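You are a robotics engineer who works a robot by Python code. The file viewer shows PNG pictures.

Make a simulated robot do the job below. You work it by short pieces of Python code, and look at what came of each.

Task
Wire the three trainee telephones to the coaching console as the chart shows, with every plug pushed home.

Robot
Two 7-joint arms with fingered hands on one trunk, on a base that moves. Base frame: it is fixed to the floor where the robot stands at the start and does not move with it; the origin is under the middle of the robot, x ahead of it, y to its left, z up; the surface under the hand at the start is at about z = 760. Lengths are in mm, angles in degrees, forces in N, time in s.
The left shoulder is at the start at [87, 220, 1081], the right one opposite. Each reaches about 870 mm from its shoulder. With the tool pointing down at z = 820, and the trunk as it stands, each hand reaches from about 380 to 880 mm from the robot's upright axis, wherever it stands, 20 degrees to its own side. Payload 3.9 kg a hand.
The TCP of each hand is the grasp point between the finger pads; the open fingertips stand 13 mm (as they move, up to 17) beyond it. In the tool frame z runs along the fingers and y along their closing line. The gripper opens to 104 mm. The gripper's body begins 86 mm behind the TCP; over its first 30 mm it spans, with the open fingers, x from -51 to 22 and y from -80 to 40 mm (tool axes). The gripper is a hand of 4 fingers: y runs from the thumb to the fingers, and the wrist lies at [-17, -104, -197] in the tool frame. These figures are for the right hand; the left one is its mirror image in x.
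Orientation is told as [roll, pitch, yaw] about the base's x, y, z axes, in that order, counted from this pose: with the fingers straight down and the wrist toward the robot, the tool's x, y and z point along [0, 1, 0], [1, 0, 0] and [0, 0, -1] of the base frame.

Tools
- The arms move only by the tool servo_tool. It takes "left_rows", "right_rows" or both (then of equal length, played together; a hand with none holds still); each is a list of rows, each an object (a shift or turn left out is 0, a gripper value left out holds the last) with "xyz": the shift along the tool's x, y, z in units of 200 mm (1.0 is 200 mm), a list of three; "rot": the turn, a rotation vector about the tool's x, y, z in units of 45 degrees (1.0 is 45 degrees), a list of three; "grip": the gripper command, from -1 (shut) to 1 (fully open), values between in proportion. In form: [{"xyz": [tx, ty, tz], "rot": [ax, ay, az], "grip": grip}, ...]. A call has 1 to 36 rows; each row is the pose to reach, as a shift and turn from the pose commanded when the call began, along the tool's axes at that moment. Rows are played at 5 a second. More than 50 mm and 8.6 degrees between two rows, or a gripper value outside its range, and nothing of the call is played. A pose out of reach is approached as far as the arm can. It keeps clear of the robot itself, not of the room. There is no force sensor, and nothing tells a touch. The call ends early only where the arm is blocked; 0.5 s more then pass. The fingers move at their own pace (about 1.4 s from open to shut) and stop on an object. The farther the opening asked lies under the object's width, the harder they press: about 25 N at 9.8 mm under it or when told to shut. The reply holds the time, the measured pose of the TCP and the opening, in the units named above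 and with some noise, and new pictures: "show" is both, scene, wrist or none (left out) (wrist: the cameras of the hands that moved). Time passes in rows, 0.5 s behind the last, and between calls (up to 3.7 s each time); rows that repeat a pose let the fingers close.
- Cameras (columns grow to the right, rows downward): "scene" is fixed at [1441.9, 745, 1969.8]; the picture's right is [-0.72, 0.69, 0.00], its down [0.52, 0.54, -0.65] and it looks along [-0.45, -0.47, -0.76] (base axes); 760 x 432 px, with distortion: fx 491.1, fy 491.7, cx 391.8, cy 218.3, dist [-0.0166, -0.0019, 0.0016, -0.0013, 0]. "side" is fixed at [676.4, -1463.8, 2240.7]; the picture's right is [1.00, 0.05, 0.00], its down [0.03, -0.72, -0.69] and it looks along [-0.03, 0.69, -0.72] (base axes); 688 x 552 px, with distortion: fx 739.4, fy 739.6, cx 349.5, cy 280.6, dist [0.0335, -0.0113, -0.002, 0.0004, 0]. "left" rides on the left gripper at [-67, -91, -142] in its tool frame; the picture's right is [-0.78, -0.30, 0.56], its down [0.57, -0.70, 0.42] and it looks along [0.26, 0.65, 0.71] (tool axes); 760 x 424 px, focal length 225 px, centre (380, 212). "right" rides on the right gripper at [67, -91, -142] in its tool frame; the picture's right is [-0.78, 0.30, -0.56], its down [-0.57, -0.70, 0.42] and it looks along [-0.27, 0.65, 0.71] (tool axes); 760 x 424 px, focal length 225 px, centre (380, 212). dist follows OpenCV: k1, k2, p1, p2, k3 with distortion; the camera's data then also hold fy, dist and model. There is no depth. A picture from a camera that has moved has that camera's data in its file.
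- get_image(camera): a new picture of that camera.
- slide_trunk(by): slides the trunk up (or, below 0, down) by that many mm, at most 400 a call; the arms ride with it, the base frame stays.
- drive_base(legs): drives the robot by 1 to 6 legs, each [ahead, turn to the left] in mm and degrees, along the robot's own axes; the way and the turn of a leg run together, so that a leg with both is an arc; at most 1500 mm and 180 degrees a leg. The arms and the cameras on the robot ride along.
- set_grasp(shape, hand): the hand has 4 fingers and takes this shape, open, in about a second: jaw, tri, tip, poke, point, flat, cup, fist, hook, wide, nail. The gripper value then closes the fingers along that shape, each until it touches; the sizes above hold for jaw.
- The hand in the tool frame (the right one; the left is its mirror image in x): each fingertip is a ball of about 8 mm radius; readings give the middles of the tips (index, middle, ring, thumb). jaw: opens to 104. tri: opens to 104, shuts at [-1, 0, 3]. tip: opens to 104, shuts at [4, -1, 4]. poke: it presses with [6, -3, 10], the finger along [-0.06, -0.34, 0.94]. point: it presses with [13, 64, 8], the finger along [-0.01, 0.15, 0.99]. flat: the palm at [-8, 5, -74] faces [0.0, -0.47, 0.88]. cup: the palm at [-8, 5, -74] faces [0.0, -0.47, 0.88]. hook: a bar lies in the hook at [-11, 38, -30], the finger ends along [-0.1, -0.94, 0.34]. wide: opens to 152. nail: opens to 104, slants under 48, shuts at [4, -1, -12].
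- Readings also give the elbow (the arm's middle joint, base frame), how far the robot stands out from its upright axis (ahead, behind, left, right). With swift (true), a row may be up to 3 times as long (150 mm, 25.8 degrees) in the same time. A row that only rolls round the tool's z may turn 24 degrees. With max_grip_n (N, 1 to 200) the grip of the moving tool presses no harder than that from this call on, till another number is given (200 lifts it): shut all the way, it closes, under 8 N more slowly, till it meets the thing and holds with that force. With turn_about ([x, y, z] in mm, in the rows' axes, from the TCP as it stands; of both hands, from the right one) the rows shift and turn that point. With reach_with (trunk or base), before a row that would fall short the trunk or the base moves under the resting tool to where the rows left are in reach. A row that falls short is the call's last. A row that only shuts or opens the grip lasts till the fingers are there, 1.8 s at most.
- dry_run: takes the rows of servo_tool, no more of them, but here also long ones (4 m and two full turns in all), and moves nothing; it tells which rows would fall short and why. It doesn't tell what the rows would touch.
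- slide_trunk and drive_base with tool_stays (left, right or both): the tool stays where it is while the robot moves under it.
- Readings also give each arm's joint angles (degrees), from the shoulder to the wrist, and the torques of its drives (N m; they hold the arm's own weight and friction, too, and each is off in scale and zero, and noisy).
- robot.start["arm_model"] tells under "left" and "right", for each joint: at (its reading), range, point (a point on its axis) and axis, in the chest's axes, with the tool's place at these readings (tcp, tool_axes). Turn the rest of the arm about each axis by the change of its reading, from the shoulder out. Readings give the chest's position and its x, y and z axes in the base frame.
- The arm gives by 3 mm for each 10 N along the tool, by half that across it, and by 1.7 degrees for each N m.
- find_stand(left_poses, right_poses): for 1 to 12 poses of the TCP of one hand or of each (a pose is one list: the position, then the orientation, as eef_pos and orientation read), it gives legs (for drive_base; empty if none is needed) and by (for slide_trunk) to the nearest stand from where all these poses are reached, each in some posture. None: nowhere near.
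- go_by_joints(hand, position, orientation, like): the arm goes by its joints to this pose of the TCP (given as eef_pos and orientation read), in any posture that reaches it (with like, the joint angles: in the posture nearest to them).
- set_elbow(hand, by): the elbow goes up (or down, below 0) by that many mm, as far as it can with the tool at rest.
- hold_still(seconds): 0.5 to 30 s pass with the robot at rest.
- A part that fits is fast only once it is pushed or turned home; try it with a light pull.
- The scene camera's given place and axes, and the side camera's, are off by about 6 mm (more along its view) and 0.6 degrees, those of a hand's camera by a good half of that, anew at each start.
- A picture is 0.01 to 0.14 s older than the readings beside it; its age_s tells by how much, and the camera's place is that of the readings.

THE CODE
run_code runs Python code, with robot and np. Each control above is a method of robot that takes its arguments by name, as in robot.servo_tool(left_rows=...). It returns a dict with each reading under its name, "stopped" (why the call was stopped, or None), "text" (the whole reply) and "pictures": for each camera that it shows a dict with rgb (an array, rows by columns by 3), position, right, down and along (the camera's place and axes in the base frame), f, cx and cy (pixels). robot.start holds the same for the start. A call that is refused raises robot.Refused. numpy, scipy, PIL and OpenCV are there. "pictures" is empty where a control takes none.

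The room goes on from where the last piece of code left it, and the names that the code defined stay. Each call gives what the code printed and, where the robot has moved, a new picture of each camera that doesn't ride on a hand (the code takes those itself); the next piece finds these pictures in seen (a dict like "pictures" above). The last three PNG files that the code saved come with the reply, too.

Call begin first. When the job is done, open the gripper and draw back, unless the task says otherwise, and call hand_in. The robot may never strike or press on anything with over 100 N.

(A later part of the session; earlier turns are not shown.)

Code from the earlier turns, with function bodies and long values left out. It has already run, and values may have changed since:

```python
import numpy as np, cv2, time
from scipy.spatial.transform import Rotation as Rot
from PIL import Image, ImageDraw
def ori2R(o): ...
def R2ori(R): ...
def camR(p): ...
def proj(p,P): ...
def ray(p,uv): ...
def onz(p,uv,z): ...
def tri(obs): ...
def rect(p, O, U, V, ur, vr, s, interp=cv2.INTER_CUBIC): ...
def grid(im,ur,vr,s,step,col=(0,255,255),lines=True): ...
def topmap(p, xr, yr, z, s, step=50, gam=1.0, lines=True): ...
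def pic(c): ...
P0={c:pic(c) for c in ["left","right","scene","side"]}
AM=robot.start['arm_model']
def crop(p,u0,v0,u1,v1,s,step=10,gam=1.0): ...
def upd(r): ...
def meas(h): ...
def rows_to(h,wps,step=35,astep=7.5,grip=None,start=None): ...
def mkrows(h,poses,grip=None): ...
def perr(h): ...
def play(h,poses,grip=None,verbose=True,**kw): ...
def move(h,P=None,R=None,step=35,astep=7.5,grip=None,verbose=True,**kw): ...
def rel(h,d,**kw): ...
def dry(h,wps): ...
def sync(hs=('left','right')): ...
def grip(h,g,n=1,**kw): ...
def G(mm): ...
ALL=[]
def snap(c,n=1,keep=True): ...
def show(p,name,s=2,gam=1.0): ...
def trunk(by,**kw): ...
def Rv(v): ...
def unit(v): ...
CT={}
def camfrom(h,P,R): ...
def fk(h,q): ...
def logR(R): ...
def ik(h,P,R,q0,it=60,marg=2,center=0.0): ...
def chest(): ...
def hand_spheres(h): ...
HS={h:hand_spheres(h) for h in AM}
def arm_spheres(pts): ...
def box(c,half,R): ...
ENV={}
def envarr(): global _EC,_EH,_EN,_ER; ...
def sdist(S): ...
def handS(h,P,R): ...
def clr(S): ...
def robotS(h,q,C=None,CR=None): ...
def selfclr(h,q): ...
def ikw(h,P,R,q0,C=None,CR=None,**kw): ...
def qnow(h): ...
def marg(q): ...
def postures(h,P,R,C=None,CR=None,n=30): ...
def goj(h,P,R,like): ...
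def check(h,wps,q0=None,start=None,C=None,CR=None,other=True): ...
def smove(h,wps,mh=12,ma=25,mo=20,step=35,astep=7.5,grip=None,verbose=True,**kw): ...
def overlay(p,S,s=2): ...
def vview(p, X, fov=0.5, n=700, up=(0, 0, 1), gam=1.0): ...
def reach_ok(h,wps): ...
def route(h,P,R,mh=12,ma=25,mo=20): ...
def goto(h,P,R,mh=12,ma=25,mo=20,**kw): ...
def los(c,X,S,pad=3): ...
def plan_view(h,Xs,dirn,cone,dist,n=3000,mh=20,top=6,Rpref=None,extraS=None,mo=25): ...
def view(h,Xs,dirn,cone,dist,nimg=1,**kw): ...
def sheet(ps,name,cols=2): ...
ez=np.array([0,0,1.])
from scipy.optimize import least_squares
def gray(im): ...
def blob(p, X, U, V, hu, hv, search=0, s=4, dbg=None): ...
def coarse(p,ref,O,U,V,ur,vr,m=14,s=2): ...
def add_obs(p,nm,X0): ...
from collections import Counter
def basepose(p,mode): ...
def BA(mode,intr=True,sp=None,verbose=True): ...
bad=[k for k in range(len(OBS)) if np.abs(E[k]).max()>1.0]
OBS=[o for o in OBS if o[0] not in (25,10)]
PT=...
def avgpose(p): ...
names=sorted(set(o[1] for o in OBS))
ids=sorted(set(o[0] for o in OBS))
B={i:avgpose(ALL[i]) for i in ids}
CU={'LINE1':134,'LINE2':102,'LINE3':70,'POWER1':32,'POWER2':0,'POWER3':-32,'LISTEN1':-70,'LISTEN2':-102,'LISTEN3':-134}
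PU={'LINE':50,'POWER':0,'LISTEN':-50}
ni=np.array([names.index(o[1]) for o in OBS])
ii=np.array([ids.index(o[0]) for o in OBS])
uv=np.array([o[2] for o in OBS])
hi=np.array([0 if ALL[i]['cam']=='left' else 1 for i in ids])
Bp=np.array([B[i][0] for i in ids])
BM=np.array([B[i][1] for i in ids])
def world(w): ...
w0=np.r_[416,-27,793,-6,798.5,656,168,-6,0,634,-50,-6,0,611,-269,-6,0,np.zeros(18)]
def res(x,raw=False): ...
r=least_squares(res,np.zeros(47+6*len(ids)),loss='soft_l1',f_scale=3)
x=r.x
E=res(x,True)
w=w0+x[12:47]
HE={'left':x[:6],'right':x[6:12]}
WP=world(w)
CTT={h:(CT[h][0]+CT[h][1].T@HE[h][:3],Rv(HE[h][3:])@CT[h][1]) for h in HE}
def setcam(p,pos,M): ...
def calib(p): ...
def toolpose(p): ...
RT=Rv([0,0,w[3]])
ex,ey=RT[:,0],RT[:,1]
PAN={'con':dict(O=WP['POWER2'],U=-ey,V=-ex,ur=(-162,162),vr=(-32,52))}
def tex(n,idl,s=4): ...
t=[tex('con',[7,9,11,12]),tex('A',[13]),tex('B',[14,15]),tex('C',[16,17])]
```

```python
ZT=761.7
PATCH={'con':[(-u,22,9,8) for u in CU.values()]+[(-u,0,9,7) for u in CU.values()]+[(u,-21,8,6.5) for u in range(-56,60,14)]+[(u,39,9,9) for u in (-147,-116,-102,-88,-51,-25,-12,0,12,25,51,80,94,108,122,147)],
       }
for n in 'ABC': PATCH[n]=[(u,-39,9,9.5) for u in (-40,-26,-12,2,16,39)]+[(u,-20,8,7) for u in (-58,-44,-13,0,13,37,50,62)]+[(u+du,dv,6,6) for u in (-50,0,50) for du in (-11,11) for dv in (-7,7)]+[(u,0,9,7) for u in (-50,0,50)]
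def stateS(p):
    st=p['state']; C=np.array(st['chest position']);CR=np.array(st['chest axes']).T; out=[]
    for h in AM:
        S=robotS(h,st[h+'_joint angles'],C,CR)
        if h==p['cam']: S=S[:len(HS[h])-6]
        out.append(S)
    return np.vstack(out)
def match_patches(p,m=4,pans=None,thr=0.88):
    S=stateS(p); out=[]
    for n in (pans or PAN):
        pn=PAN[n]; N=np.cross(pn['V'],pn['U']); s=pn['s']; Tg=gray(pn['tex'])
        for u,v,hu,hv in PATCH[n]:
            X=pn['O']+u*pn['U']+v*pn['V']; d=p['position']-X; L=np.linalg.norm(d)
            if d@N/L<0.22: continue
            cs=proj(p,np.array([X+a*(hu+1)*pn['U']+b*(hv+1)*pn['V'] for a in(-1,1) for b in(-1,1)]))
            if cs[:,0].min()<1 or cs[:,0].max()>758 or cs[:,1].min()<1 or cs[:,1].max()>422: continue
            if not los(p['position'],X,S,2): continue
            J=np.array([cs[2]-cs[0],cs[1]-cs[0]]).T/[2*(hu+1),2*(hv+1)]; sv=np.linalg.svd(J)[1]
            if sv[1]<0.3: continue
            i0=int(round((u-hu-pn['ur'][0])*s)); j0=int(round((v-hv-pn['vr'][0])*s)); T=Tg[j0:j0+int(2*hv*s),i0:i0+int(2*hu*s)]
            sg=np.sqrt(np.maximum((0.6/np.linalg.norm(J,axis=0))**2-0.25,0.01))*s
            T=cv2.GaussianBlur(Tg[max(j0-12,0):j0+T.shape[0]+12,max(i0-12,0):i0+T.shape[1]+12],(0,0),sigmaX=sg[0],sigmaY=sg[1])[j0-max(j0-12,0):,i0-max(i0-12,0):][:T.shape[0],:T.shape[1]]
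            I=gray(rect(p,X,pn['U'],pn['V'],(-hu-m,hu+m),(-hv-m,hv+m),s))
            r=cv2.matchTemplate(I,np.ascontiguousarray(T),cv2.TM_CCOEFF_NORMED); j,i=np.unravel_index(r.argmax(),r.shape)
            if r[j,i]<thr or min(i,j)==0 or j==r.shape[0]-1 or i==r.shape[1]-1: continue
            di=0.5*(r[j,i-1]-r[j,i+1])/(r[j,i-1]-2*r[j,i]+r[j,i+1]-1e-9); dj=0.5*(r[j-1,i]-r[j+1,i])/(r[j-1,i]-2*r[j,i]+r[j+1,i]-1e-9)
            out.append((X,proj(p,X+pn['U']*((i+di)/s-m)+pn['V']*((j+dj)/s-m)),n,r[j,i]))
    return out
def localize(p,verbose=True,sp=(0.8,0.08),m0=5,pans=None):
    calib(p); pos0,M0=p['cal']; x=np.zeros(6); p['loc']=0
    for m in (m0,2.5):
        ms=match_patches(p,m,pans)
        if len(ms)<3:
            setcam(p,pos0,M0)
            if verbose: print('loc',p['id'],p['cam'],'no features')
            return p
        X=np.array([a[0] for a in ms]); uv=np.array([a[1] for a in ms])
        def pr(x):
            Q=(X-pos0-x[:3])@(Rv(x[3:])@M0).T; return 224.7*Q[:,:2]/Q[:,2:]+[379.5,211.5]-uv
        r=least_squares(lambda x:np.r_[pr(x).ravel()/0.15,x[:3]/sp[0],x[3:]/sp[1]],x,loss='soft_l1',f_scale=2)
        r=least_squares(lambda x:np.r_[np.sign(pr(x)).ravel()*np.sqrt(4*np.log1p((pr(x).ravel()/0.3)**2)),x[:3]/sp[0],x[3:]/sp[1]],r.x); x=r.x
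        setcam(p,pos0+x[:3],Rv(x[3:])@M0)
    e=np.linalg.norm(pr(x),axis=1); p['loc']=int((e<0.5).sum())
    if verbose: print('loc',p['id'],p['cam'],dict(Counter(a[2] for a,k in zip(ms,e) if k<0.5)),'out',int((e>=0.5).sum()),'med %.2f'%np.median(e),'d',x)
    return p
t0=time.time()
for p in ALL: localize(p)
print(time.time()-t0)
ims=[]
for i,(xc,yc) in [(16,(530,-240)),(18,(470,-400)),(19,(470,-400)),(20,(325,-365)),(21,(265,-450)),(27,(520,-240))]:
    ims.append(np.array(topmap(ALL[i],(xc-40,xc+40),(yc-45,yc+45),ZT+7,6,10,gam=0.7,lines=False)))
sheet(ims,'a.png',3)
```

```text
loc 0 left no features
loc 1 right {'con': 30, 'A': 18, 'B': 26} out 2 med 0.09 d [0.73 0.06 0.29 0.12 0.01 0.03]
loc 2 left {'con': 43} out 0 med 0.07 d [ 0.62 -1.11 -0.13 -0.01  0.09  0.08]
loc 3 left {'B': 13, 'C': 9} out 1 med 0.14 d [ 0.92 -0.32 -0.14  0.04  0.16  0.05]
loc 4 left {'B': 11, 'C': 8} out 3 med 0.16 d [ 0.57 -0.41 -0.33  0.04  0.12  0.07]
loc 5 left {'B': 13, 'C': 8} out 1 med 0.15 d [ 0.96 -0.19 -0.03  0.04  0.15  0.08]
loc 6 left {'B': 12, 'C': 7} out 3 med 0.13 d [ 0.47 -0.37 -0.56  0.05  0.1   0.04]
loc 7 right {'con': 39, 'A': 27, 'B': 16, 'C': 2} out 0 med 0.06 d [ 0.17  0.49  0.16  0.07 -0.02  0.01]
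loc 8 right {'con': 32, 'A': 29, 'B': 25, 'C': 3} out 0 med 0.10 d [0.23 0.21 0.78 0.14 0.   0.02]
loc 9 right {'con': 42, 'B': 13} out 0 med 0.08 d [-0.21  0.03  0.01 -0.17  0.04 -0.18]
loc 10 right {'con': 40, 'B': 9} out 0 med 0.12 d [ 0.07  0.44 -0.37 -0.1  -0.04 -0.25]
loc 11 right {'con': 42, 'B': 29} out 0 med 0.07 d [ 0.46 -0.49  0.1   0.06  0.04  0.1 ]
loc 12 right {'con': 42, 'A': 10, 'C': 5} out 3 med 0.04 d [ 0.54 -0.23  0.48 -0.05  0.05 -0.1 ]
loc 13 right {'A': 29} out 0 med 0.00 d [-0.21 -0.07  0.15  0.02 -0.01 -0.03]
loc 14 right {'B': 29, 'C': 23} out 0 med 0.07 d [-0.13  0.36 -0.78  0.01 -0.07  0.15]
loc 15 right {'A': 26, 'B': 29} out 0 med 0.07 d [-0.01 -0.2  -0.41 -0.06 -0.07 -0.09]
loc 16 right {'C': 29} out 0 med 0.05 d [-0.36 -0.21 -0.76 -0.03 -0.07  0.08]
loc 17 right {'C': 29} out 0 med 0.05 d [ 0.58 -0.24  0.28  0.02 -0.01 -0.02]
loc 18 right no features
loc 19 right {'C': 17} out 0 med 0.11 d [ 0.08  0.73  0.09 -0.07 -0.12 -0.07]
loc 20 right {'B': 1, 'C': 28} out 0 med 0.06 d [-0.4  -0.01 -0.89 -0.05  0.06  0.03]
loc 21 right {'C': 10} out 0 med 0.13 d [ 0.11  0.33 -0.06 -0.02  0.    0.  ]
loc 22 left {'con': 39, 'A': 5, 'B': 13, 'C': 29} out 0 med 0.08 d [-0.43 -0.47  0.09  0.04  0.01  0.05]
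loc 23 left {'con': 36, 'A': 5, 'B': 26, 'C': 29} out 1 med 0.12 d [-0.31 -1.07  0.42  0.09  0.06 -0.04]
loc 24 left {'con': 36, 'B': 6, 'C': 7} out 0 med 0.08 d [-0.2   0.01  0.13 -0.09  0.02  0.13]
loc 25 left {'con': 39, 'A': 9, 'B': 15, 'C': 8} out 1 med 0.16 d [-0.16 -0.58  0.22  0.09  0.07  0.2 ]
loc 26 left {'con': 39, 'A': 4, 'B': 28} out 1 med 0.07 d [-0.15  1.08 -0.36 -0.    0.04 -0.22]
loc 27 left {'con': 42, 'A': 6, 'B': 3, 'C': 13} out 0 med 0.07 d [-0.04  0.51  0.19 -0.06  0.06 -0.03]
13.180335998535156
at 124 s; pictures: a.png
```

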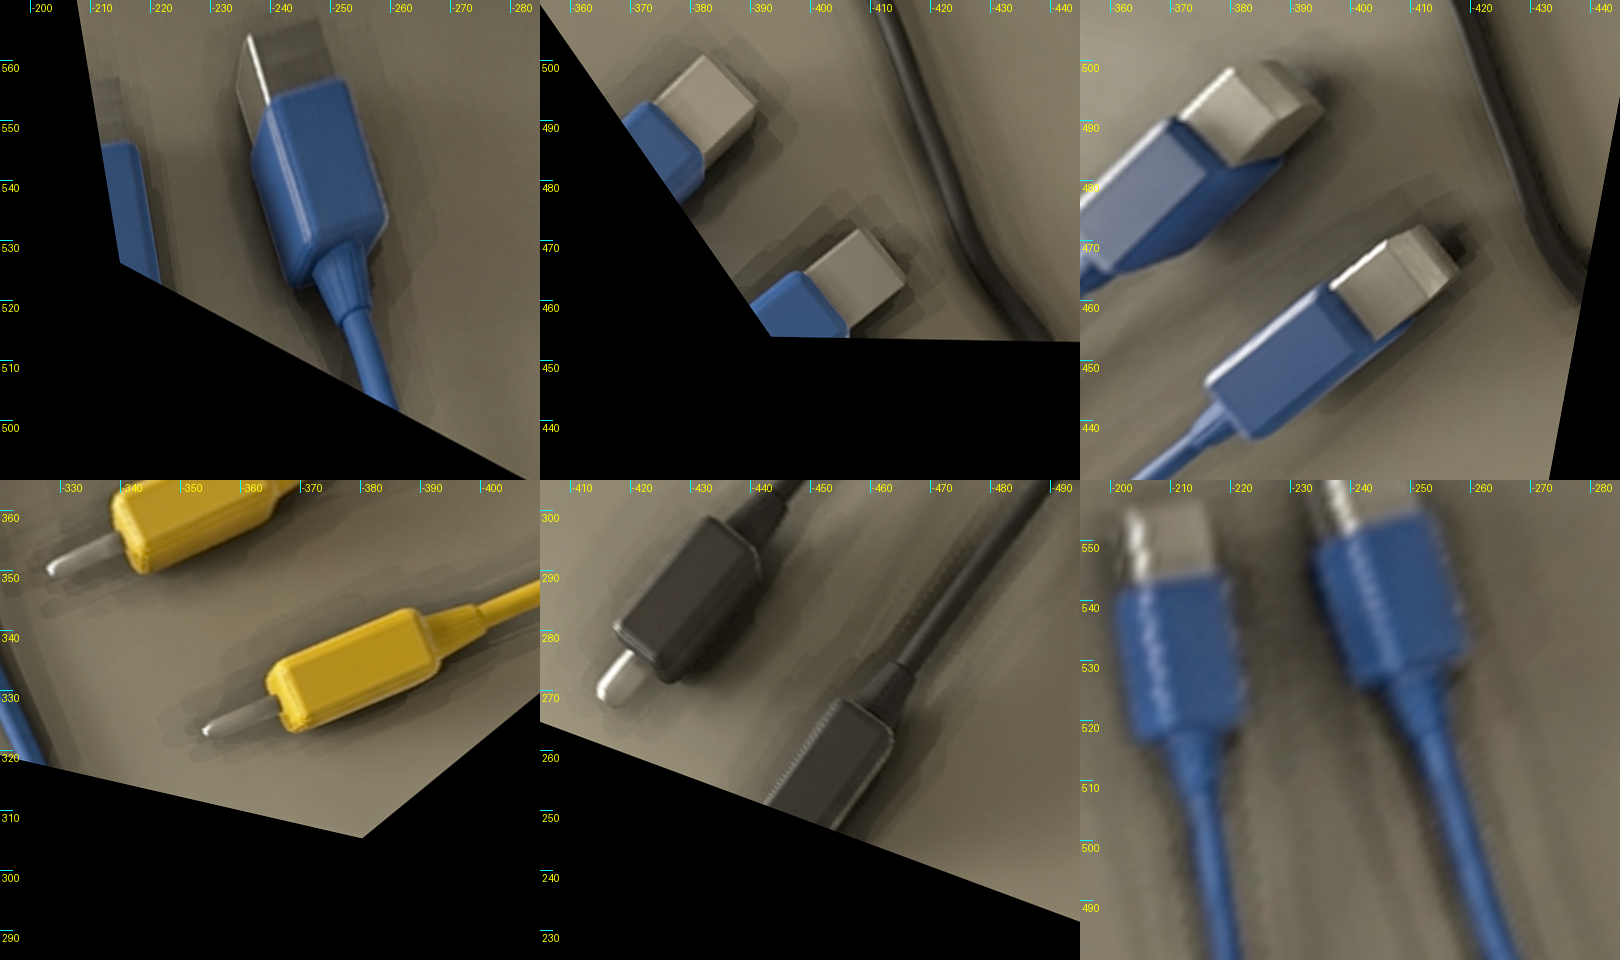

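```python
from scipy.spatial import ConvexHull
SH={'LINE':dict(L=24,W=15,H=13,rb=1.8,ln=14,wn=11.7,hn=8,ch=1.2,lb=10,r0=4,r1=2.6),
    'LISTEN':dict(L=26,W=12,H=12,rb=1.8,ln=14,wn=3.5,hn=3.5,ch=1.0,lb=10,r0=3.5,r1=2.2),
    'POWER':dict(L=22,W=12,H=12,rb=1.8,ln=10,wn=5.5,hn=5.5,ch=1.3,lb=10,r0=3.5,r1=2.0)}
_od=np.array([unit(v) for v in [(a,b,c) for a in range(4) for b in range(4) for c in range(4) if a+b+c==3]])
_sg=np.array([(a,b,c) for a in(-1,1) for b in(-1,1) for c in(-1,1)])
_th=np.linspace(0,2*np.pi,20,endpoint=False)
def ring(x,r): return np.c_[np.full(20,x),r*np.cos(_th),r*np.sin(_th)]
def plugverts(kind,s=None):
    s=s or SH[kind]; hf=np.array([s['L'],s['W'],s['H']])/2-s['rb']
    body=(_sg[:,None,:]*(hf+s['rb']*_od)[None]).reshape(-1,3)-[s['L']/2,0,0]
    if kind=='LINE':
        nose=np.array([(x,a*(s['wn']/2-c),b*(s['hn']/2-c)) for x,c in ((0,0),(s['ln']-1.6*s['ch'],0),(s['ln'],s['ch'])) for a in(-1,1) for b in(-1,1)])
    else: nose=np.r_[ring(0,s['wn']/2),ring(s['ln']-1.6*s['ch'],s['wn']/2),ring(s['ln'],s['wn']/2-s['ch'])]
    boot=np.r_[ring(-s['L'],s['r0']),ring(-s['L']-s['lb'],s['r1'])]
    return [body,nose,boot]
def sil(p,kind,X,R,s=None,ds=1.2,occ=None):
    Vs=[X+v@R.T for v in plugverts(kind,s)]; UV=[proj(p,v) for v in Vs]; Hs=[ConvexHull(u) for u in UV]; out=[]
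    for k in range(3):
        vi=Hs[k].vertices; a=UV[k][vi]; b=np.roll(a,-1,0); ln=np.linalg.norm(b-a,axis=1); cum=np.r_[0,np.cumsum(ln)]
        t=np.arange(0,cum[-1],ds); j=np.searchsorted(cum,t,side='right')-1; w=(t-cum[j])/ln[j]
        pt=a[j]+(b[j]-a[j])*w[:,None]; n=np.c_[(b-a)[j,1],-(b-a)[j,0]]/ln[j,None]
        i0=vi[j];i1=np.roll(vi,-1)[j]; P3=Vs[k][i0]*(1-w[:,None])+Vs[k][i1]*w[:,None]
        ok=(pt[:,0]>4)&(pt[:,0]<755)&(pt[:,1]>4)&(pt[:,1]<419)
        for k2 in range(3):
            if k2!=k: ok&=(pt@Hs[k2].equations[:,:2].T+Hs[k2].equations[:,2]).max(1)>0.7
        if k==2: ok&=((P3-X)@R[:,0]>-(s or SH[kind])['L']-(s or SH[kind])['lb']+0.3)
        if occ is not None:
            d=P3-p['position']; L=np.linalg.norm(d,axis=1); d=d/L[:,None]; so=occ[:,:3]-p['position']
            tt=np.clip(d@so.T,0,L[:,None]); dd=np.sqrt(np.maximum((so**2).sum(1)[None]-2*tt*(d@so.T)+tt**2,0))-occ[:,3]
            ok&=dd.min(1)>1.0
        out+= [(k,a_,b_,w_,p_,n_) for a_,b_,w_,p_,n_ in zip(i0[ok],i1[ok],w[ok],pt[ok],n[ok])]
    return out
def featim(p):
    if 'feat' not in p:
        im=np.sqrt(p['rgb'].astype(np.float32)+4)*16; Y=im.mean(2)
        p['feat']=np.dstack([Y*0.7,(im[...,2]-im[...,0])*1.0,(im[...,1]-(im[...,0]+im[...,2])/2)*1.0]).astype(np.float32)
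    return p['feat']
def edges(p,S,rad,gmin=4):
    pt=np.array([a[4] for a in S]); n=np.array([a[5] for a in S]); tg=np.c_[-n[:,1],n[:,0]]; t=np.arange(-rad-0.75,rad+0.76,0.25); F=featim(p); prof=0
    for o in (-0.7,0,0.7):
        uv=(pt[:,None]+t[None,:,None]*n[:,None]+o*tg[:,None]).astype(np.float32); prof=prof+cv2.remap(F,uv[...,0],uv[...,1],cv2.INTER_CUBIC)/3
    g=np.linalg.norm(prof[:,4:]-prof[:,:-4],axis=2); t=t[2:-2]
    pk=np.zeros_like(g,bool); pk[:,1:-1]=(g[:,1:-1]>=g[:,:-2])&(g[:,1:-1]>g[:,2:])
    sc=np.where(pk,np.minimum(g,40)*np.exp(-0.5*(t/(rad*0.7))**2),0); j=sc.argmax(1); r=np.arange(len(S)); j=np.clip(j,1,g.shape[1]-2)
    dl=0.5*(g[r,j-1]-g[r,j+1])/np.minimum(g[r,j-1]-2*g[r,j]+g[r,j+1],-1e-6)
    wt=np.where(sc.max(1)>0,np.clip((g[r,j]-gmin)/15,0,1),0)
    return pt+n*(t[j]+0.25*np.clip(dl,-1,1))[:,None],n,wt
def fitplugs(kind,poses,views,shape=(),sig=(3,3,3,6,6,6),rads=(4,3,2,1.5,1.5),occs=None,verbose=True):
    # poses: [(X,R)], views: per pose list of pictures; sig: prior in the plug's own axes (mm, deg)
    s0=dict(SH[kind]); npz=len(poses); x=np.zeros(6*npz+len(shape)); sig=np.array(sig,float)
    def unpack(x):
        s=dict(s0)
        for k,n in enumerate(shape): s[n]=s0[n]+x[6*npz+k]
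        if kind!='LINE': s['hn']=s['wn']
        out=[]
        for i,(X,R) in enumerate(poses):
            R2=R@Rv(x[6*i+3:6*i+6]); out.append((X+R@x[6*i:6*i+3]+(R2-R)@[12,0,0],R2))
        return out,s
    for rad in rads:
        ps,s=unpack(x); D=[]
        for i,(X,R) in enumerate(ps):
            for vi,p in enumerate(views[i]):
                S=sil(p,kind,X,R,s,occ=None if occs is None else occs[vi])
                if len(S)<3: continue
                sc=max(1,np.linalg.norm(proj(p,X+R[:,0])-proj(p,X))/1.5)
                e,n,wt=edges(p,S,np.round(rad*min(sc,2)*4)/4); off=np.cumsum([0]+[len(v) for v in plugverts(kind,s)]); kk=np.array([a[0] for a in S])
                D.append((i,p,off[kk]+[a[1] for a in S],off[kk]+[a[2] for a in S],np.array([a[3] for a in S])[:,None],e,n,wt,camR(p)))
        def raw(x):
            ps,s=unpack(x); V=np.vstack(plugverts(kind,s)); out=[]
            for i,p,i0,i1,w,e,n,wt,M in D:
                Q=((V[i0]*(1-w)+V[i1]*w)@ps[i][1].T+ps[i][0]-p['position'])@M.T
                out.append(((p['f']*Q[:,:2]/Q[:,2:]+[p['cx'],p['cy']]-e)*n).sum(1))
            return out
        W=np.concatenate([d[7] for d in D]); c=rad*0.25
        def res(x):
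            r=np.concatenate(raw(x)); return np.r_[np.sign(r)*np.sqrt(W*np.log1p((r/c)**2))*c/0.5,(x[:6*npz].reshape(-1,6)/sig).ravel(),x[6*npz:]/1.0]
        r=least_squares(res,x,max_nfev=12); x=r.x
    ps,s=unpack(x)
    try: sd=np.sqrt(np.diag(np.linalg.inv(r.jac.T@r.jac)))
    except Exception: sd=None
    if verbose: print('fit',kind,[(d[1].get('id'),int((np.abs(rr)[d[7]>0.2]<0.5).sum()),len(rr)) for d,rr in zip(D,raw(x))],'dx',x[:6*npz],'sd',sd[:6],{n:round(s[n],2) for n in shape})
    return ps,s
def drawplug(p,kind,X,R,s=None,half=30,n=520,up=(0,0,1),gam=0.7,extra=(),occ=None,ctr=-8):
    C=X+R[:,0]*ctr; v=vview(p,C,half/np.linalg.norm(C-p['position']),n,up,gam); im=Image.fromarray(v['rgb']); d=ImageDraw.Draw(im)
    Vs=[X+a@R.T for a in plugverts(kind,s)]
    for k,i0,i1,w,pt,nn in sil(p,kind,X,R,s,ds=1.5,occ=occ):
        u=proj(v,Vs[k][i0]*(1-w)+Vs[k][i1]*w); d.ellipse([u[0]-1,u[1]-1,u[0]+1,u[1]+1],fill=(255,0,0))
    for P in extra:
        u=proj(v,P); d.ellipse([u[0]-2,u[1]-2,u[0]+2,u[1]+2],outline=(0,255,0))
    d.text((4,4),'%s %s'%(p.get('cam'),p.get('id')),fill=(0,255,255))
    return np.array(im)
def flat(kind,x,y,yaw): return np.array([x,y,ZT+SH[kind]['H']/2]),Rv([0,0,yaw])
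FS=(3,3,0.7,3,3,8)
views=[[ALL[i] for i in (16,27,20,22,14)],[ALL[i] for i in (19,18,20,16)],[ALL[i] for i in (19,18,20,16)]]
ps,s=fitplugs('LINE',[flat('LINE',551,-244,16),flat('LINE',487,-377,-47),flat('LINE',459,-401,-53)],views,shape=('L','W','H','ln','wn','hn','lb','r0','r1','rb','ch'),sig=FS)
print([(X,Rot.from_matrix(R).as_euler('xyz',degrees=True)) for X,R in ps]); sb=s
ims=[drawplug(p,'LINE',*ps[i],s,n=400) for i in range(3) for p in views[i][:4]]
sheet(ims,'a.png',4)
```

```text
fit LINE [(16, 151, 229), (27, 40, 83), (20, 14, 46), (22, 25, 61), (14, 75, 113), (19, 40, 146), (18, 164, 203), (20, 30, 76), (16, 106, 126), (19, 82, 194), (18, 187, 205), (20, 42, 87), (16, 85, 111)] dx [ 1.87 -1.6  -2.02  0.05  0.07  0.87  1.42 -0.51 -1.35  0.32 -0.81  1.22  1.62 -0.77 -1.41 -2.99 -1.61  1.68] sd [0.13 0.05 0.08 0.86 0.27 0.19] {'L': np.float64(25.78), 'W': np.float64(14.91), 'H': np.float64(11.49), 'ln': np.float64(12.86), 'wn': np.float64(11.97), 'hn': np.float64(7.73), 'lb': np.float64(10.05), 'r0': np.float64(4.22), 'r1': np.float64(2.88), 'rb': np.float64(2.27), 'ch': np.float64(1.39)}
[(array([ 553.19, -244.84,  766.17]), array([ 0.05,  0.07, 16.87])), (array([ 487.78, -378.2 ,  767.02]), array([  0.31,  -0.81, -45.78])), (array([ 459.64, -402.54,  767.12]), array([ -3.01,  -1.57, -51.28]))]
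at 124 s; pictures: a.png
```

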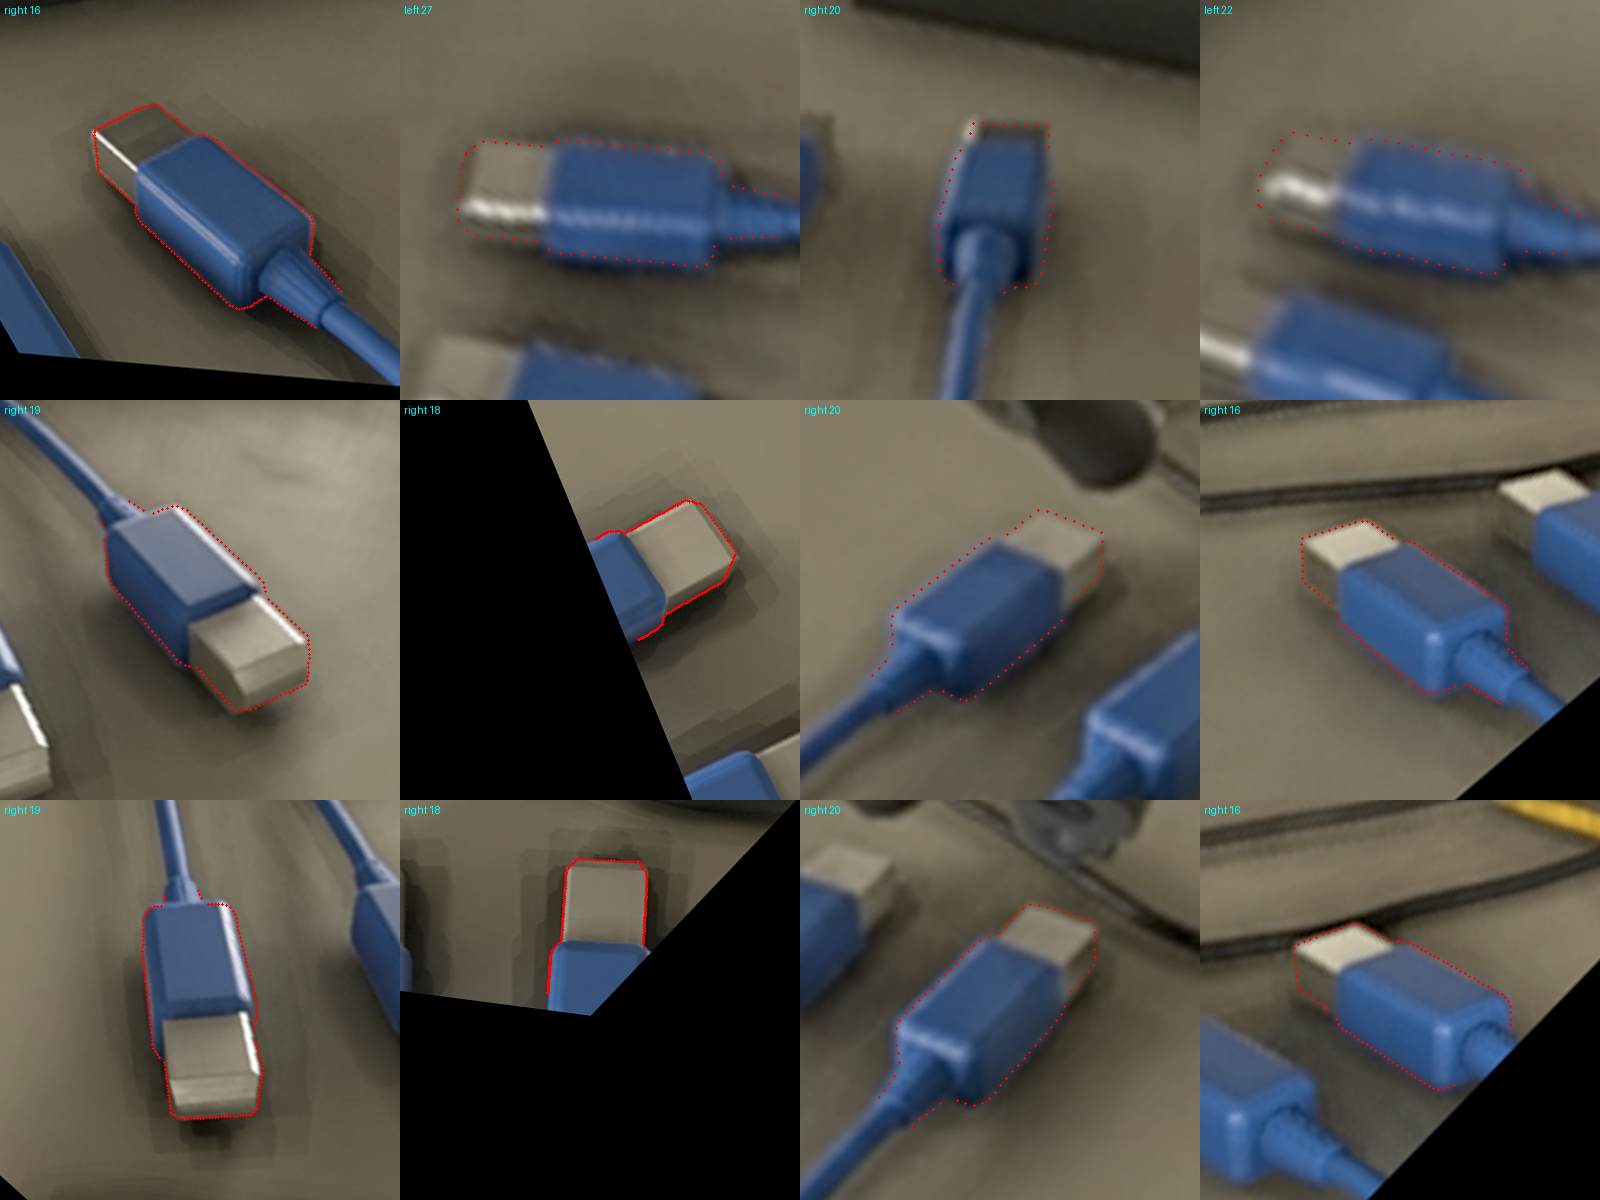

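```python
SH['LINE'].update(L=25.7,W=14.6,H=11.3,ln=13,wn=11.8,hn=7.8,r0=4.1,r1=2.8,rb=2.0,ch=1.2); ZT=761.0
views=[[ALL[i] for i in (20,22,21,24,25)],[ALL[i] for i in (20,22,21,25)]]
ps,s=fitplugs('LISTEN',[flat('LISTEN',355.5,-340.5,112),flat('LISTEN',328.5,-366,114)],views,shape=('L','W','H','ln','wn','lb','r0','r1','rb'),sig=FS)
print([(X,Rot.from_matrix(R).as_euler('xyz',degrees=True)) for X,R in ps])
ims=[drawplug(p,'LISTEN',*ps[i],s,n=400) for i in range(2) for p in views[i][:2]]
views=[[ALL[21]]]
ps,s=fitplugs('POWER',[flat('POWER',276,-422,140)],views,shape=('L','W','H','ln','wn','lb','r0','r1','rb'),sig=(3,3,0.2,1,1,8))
print([(X,Rot.from_matrix(R).as_euler('xyz',degrees=True)) for X,R in ps])
ims+=[drawplug(ALL[21],'POWER',*ps[0],s,n=400)]
sheet(ims,'a.png',4)
def boxlines(im,p,names,s=1,col=(0,255,0)):
    d=ImageDraw.Draw(im)
    for n in names:
        c,hf,R=ENV[n]; V=c+(_sg*hf)@R.T
        for a in range(8):
            for b in range(a):
                if np.abs(_sg[a]-_sg[b]).sum()==2:
                    uv=(proj(p,np.linspace(V[a],V[b],12))+0.5)*s; uv=uv[(np.abs(uv)<4000).all(1)]
                    if len(uv)>1: d.line([tuple(u) for u in uv],fill=col)
    return im
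ims=[np.array(crop(ALL[3],280,160,600,424,2.5,20)),np.array(crop(ALL[10],280,20,540,220,3,20)),np.array(crop(ALL[9],280,0,540,200,3,20)),np.array(crop(ALL[26],200,200,460,400,3,20))]
sheet(ims,'b.png')
```

```text
fit LISTEN [(20, 162, 211), (22, 55, 68), (21, 47, 63), (24, 42, 46), (25, 29, 32), (20, 200, 266), (22, 43, 63), (21, 98, 135), (25, 27, 35)] dx [ 0.07 -0.65  0.13  4.91 -1.5   2.64 -0.33  0.85  0.62 -0.44 -1.53 -1.26] sd [0.06 0.03 0.06 0.92 0.22 0.12] {'L': np.float64(25.87), 'W': np.float64(12.3), 'H': np.float64(12.27), 'ln': np.float64(13.6), 'wn': np.float64(3.36), 'lb': np.float64(10.06), 'r0': np.float64(4.43), 'r1': np.float64(2.59), 'rb': np.float64(2.65)}
[(array([ 355.59, -340.41,  767.47]), array([  4.88,  -1.61, 114.58])), (array([ 328.11, -366.55,  767.94]), array([ -0.42,  -1.54, 112.74]))]
fit POWER [(21, 148, 280)] dx [ 0.81 -0.08  0.01 -0.19  0.38  0.36] sd [0.1  0.1  0.2  0.99 0.89 0.39] {'L': np.float64(25.4), 'W': np.float64(9.9), 'H': np.float64(10.73), 'ln': np.float64(9.33), 'wn': np.float64(6.23), 'lb': np.float64(10.1), 'r0': np.float64(4.0), 'r1': np.float64(2.64), 'rb': np.float64(1.38)}
[(array([ 275.38, -421.47,  766.93]), array([ -0.19,   0.38, 140.36]))]
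at 124 s; pictures: a.png, b.png
```

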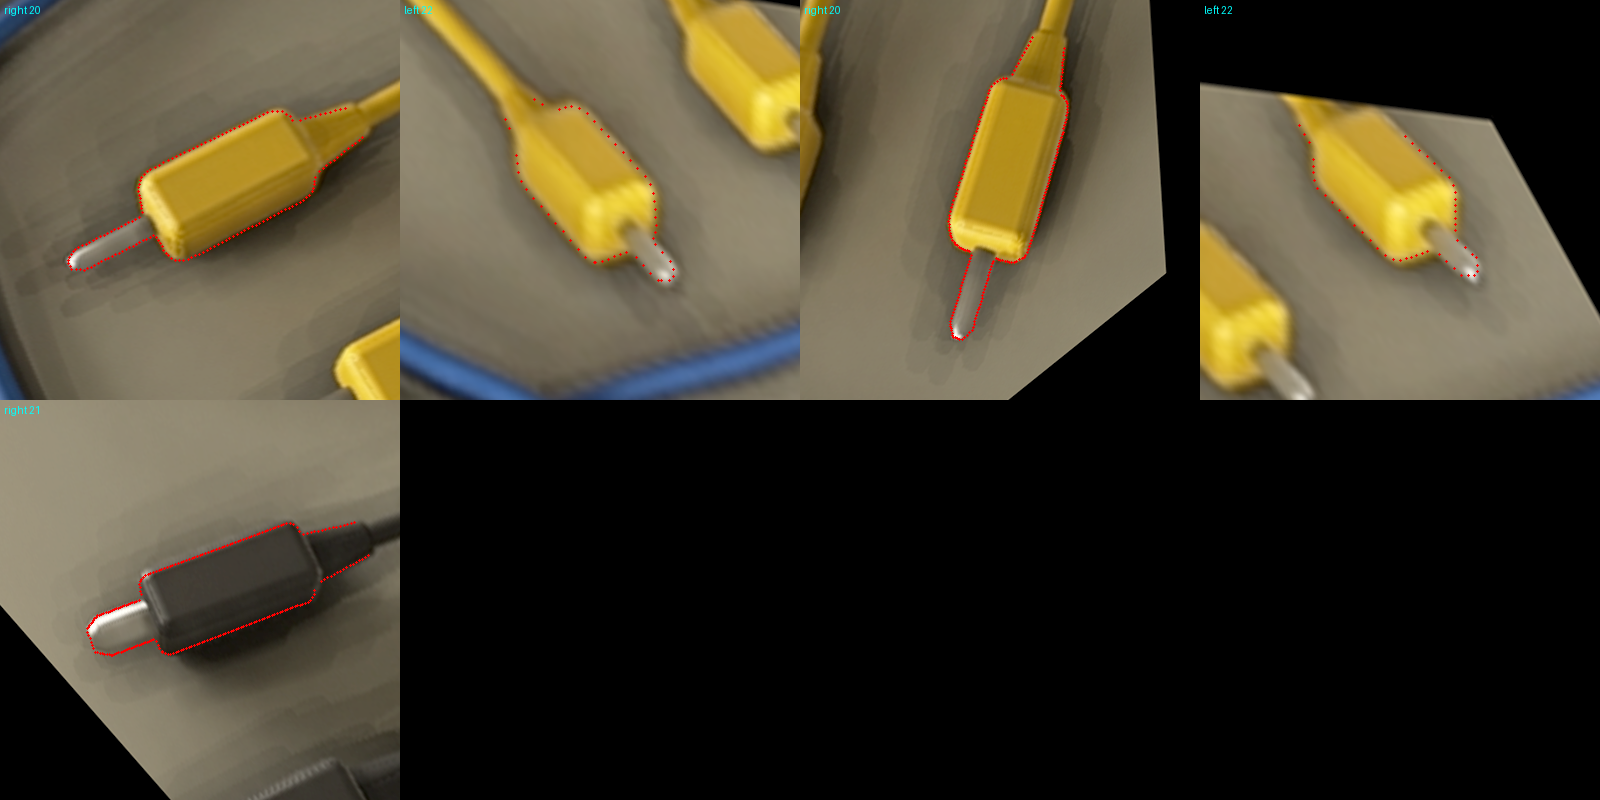

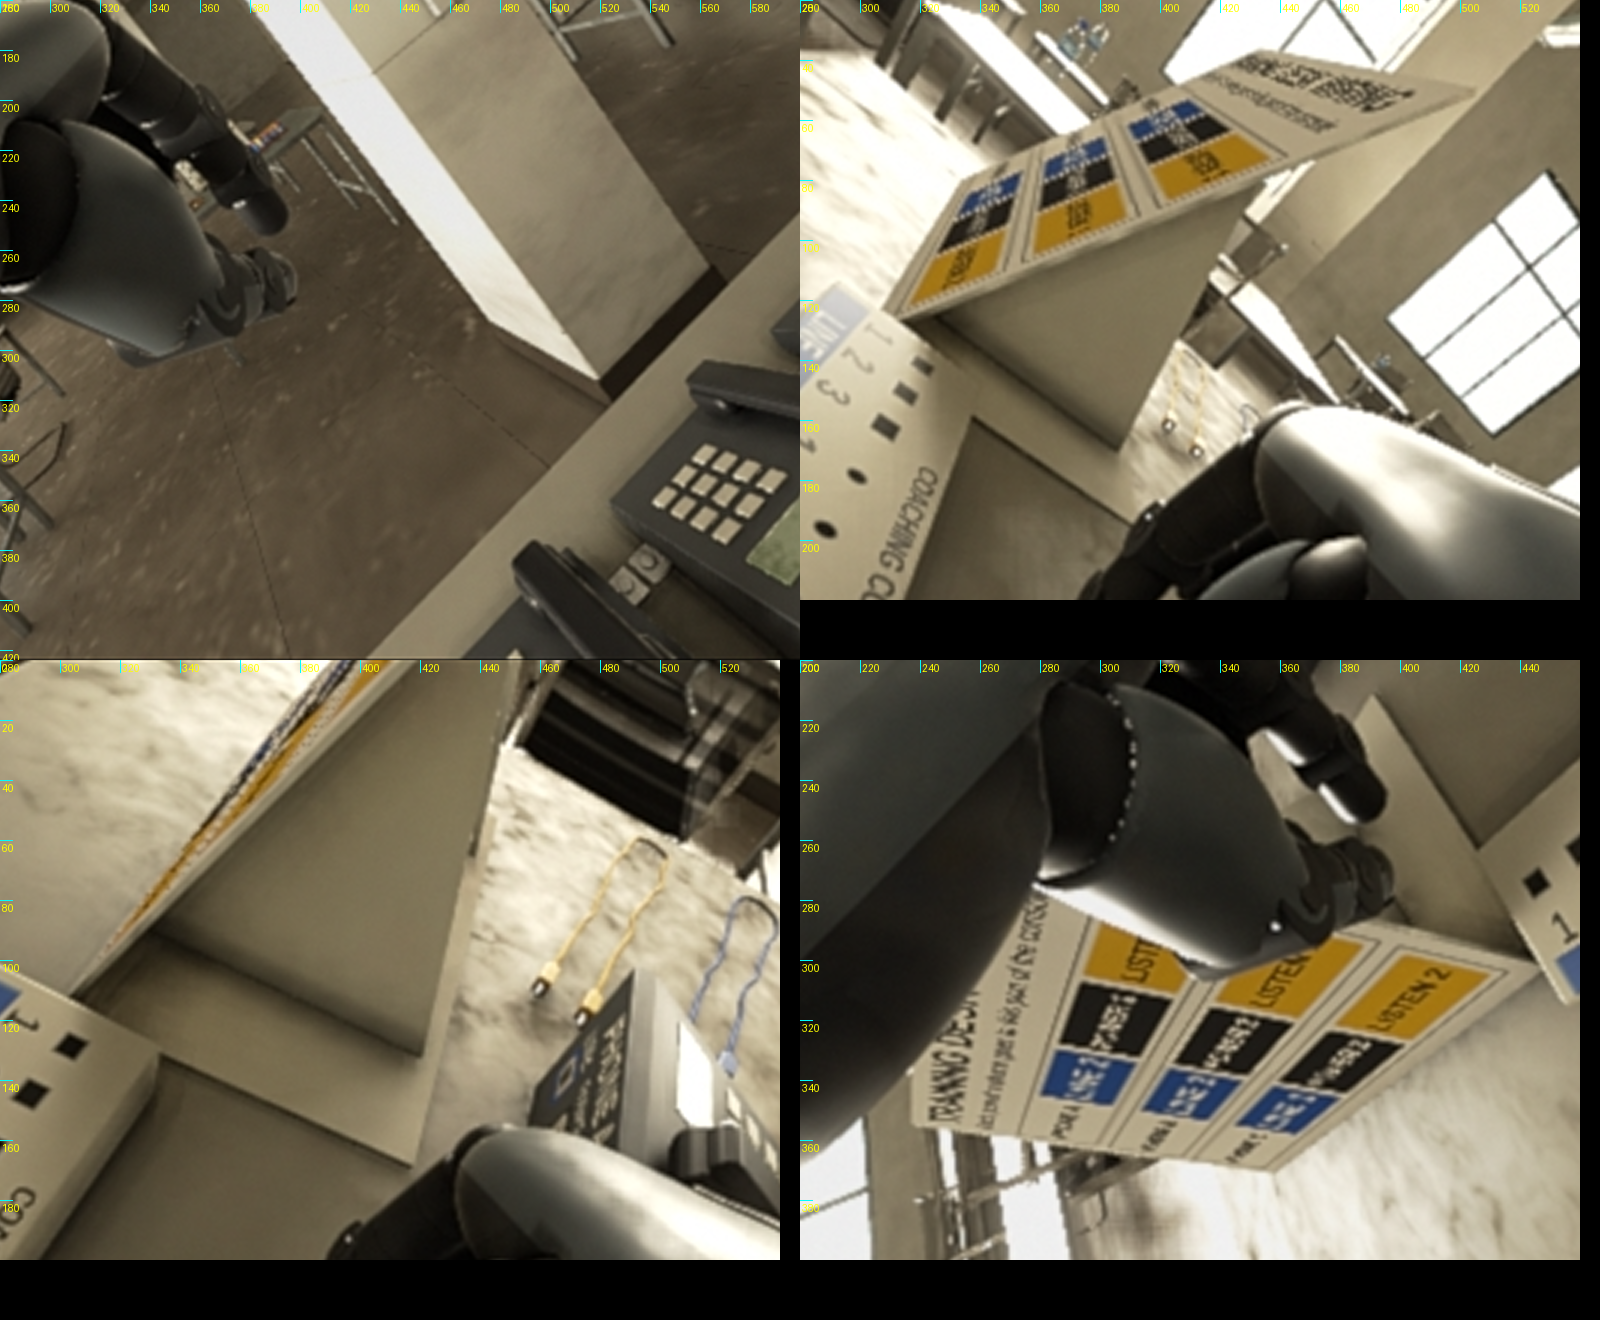

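```python
SH['LISTEN'].update(L=25.8,W=12.1,H=12.1,ln=13.8,wn=3.5,hn=3.5,r0=4.3,r1=2.5,rb=2.4,ch=0.9)
SH['POWER'].update(L=25.6,W=10.6,H=10.6,ln=9.4,wn=5.6,hn=5.6,r0=4.0,r1=2.6,rb=1.6,ch=1.4)
A=ALL
TRc=tri([(A[2],(447.2,176.3)),(A[10],(505,50))]);TLc=tri([(A[2],(291.7,414.2)),(A[10],(432,37)),(A[26],(237,355))]);BRc=tri([(A[2],(558.7,268.7)),(A[26],(446,301))])
print(TRc,TLc,BRc, tri([(A[9],(420.5,132)),(A[10],(386,170))]),onz(A[9],(417,168.5),763))
TR,TL,BR=TRc[0],TLc[0],BRc[0]
Uc=unit(TR-TL);Vc=BR-TR;Lc=np.linalg.norm(Vc);Vc=unit(Vc-Uc*(Vc@Uc));Wc=np.linalg.norm(TR-TL)
ENV={}
ENV['table']=box([540,-20,741],[350,790,20],RT)
ENV['console']=box(WP['POWER2']-ex*10.5-ez*16.4,[41,159,16.4],RT)
for n in 'ABC':
    o=np.r_[WP[n+'POWER'][:2],ZT]
    ENV['ph'+n]=box(o+RT@[90,0,45],[90,83,45],RT)
    ENV['hs'+n]=box(o+RT@[100,-55,96],[85,22,22],RT)
ENV['chart']=box(TL+Uc*Wc/2+Vc*Lc/2,[Wc/2+1,Lc/2+1,3],np.array([Uc,Vc,np.cross(Uc,Vc)]).T)
Rg=Rv([0,0,np.degrees(np.arctan2(Uc[0],-Uc[1]))]); print(np.degrees(np.arctan2(Uc[0],-Uc[1])),Wc,Lc)
ENV['chartbase']=box(np.r_[BR[:2],762]+Rg@[97,Wc/2,0],[97,Wc/2,2],Rg)
for yy in (0.2*Wc,0.8*Wc):
    for k in range(12):
        z=k*17+8; x0=z*0.55; x1=184-z*(184-112)/204
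        ENV['gus%d_%d'%(yy,k)]=box(np.r_[BR[:2],762]+Rg@[(x0+x1)/2,yy,z],[(x1-x0)/2+2,3,8.5],Rg)
envarr()
ims=[]
for p in (A[9],A[10],A[2],A[15]):
    ims.append(np.array(boxlines(Image.fromarray(p['rgb']),p,list(ENV))))
sheet(ims,'a.png')
topmap(P0['scene'],(-1300,1300),(-1500,1200),760,0.45,100).save('b.png')
topmap(P0['side'],(-900,1500),(-1000,1400),0,0.45,100).save('c.png')
```

```text
(array([ 556.02,  147.93, 1025.18]), [[0.1, 0.2], [0.3, -0.0]]) (array([ 575.96,  570.71, 1024.35]), [[0.3, 1.1], [0.7, -0.4], [0.7, -0.5]]) (array([405.98, 156.07, 771.08]), [[-1.0, -0.5], [0.7, 1.0]]) (array([589.18, 231.  , 765.09]), [[-0.1, -0.3], [0.1, 0.2]]) [595.86 147.07 763.  ]
-2.700261140401259 423.2541300974647 295.20381218245296
at 124 s; pictures: a.png, b.png, c.png
```

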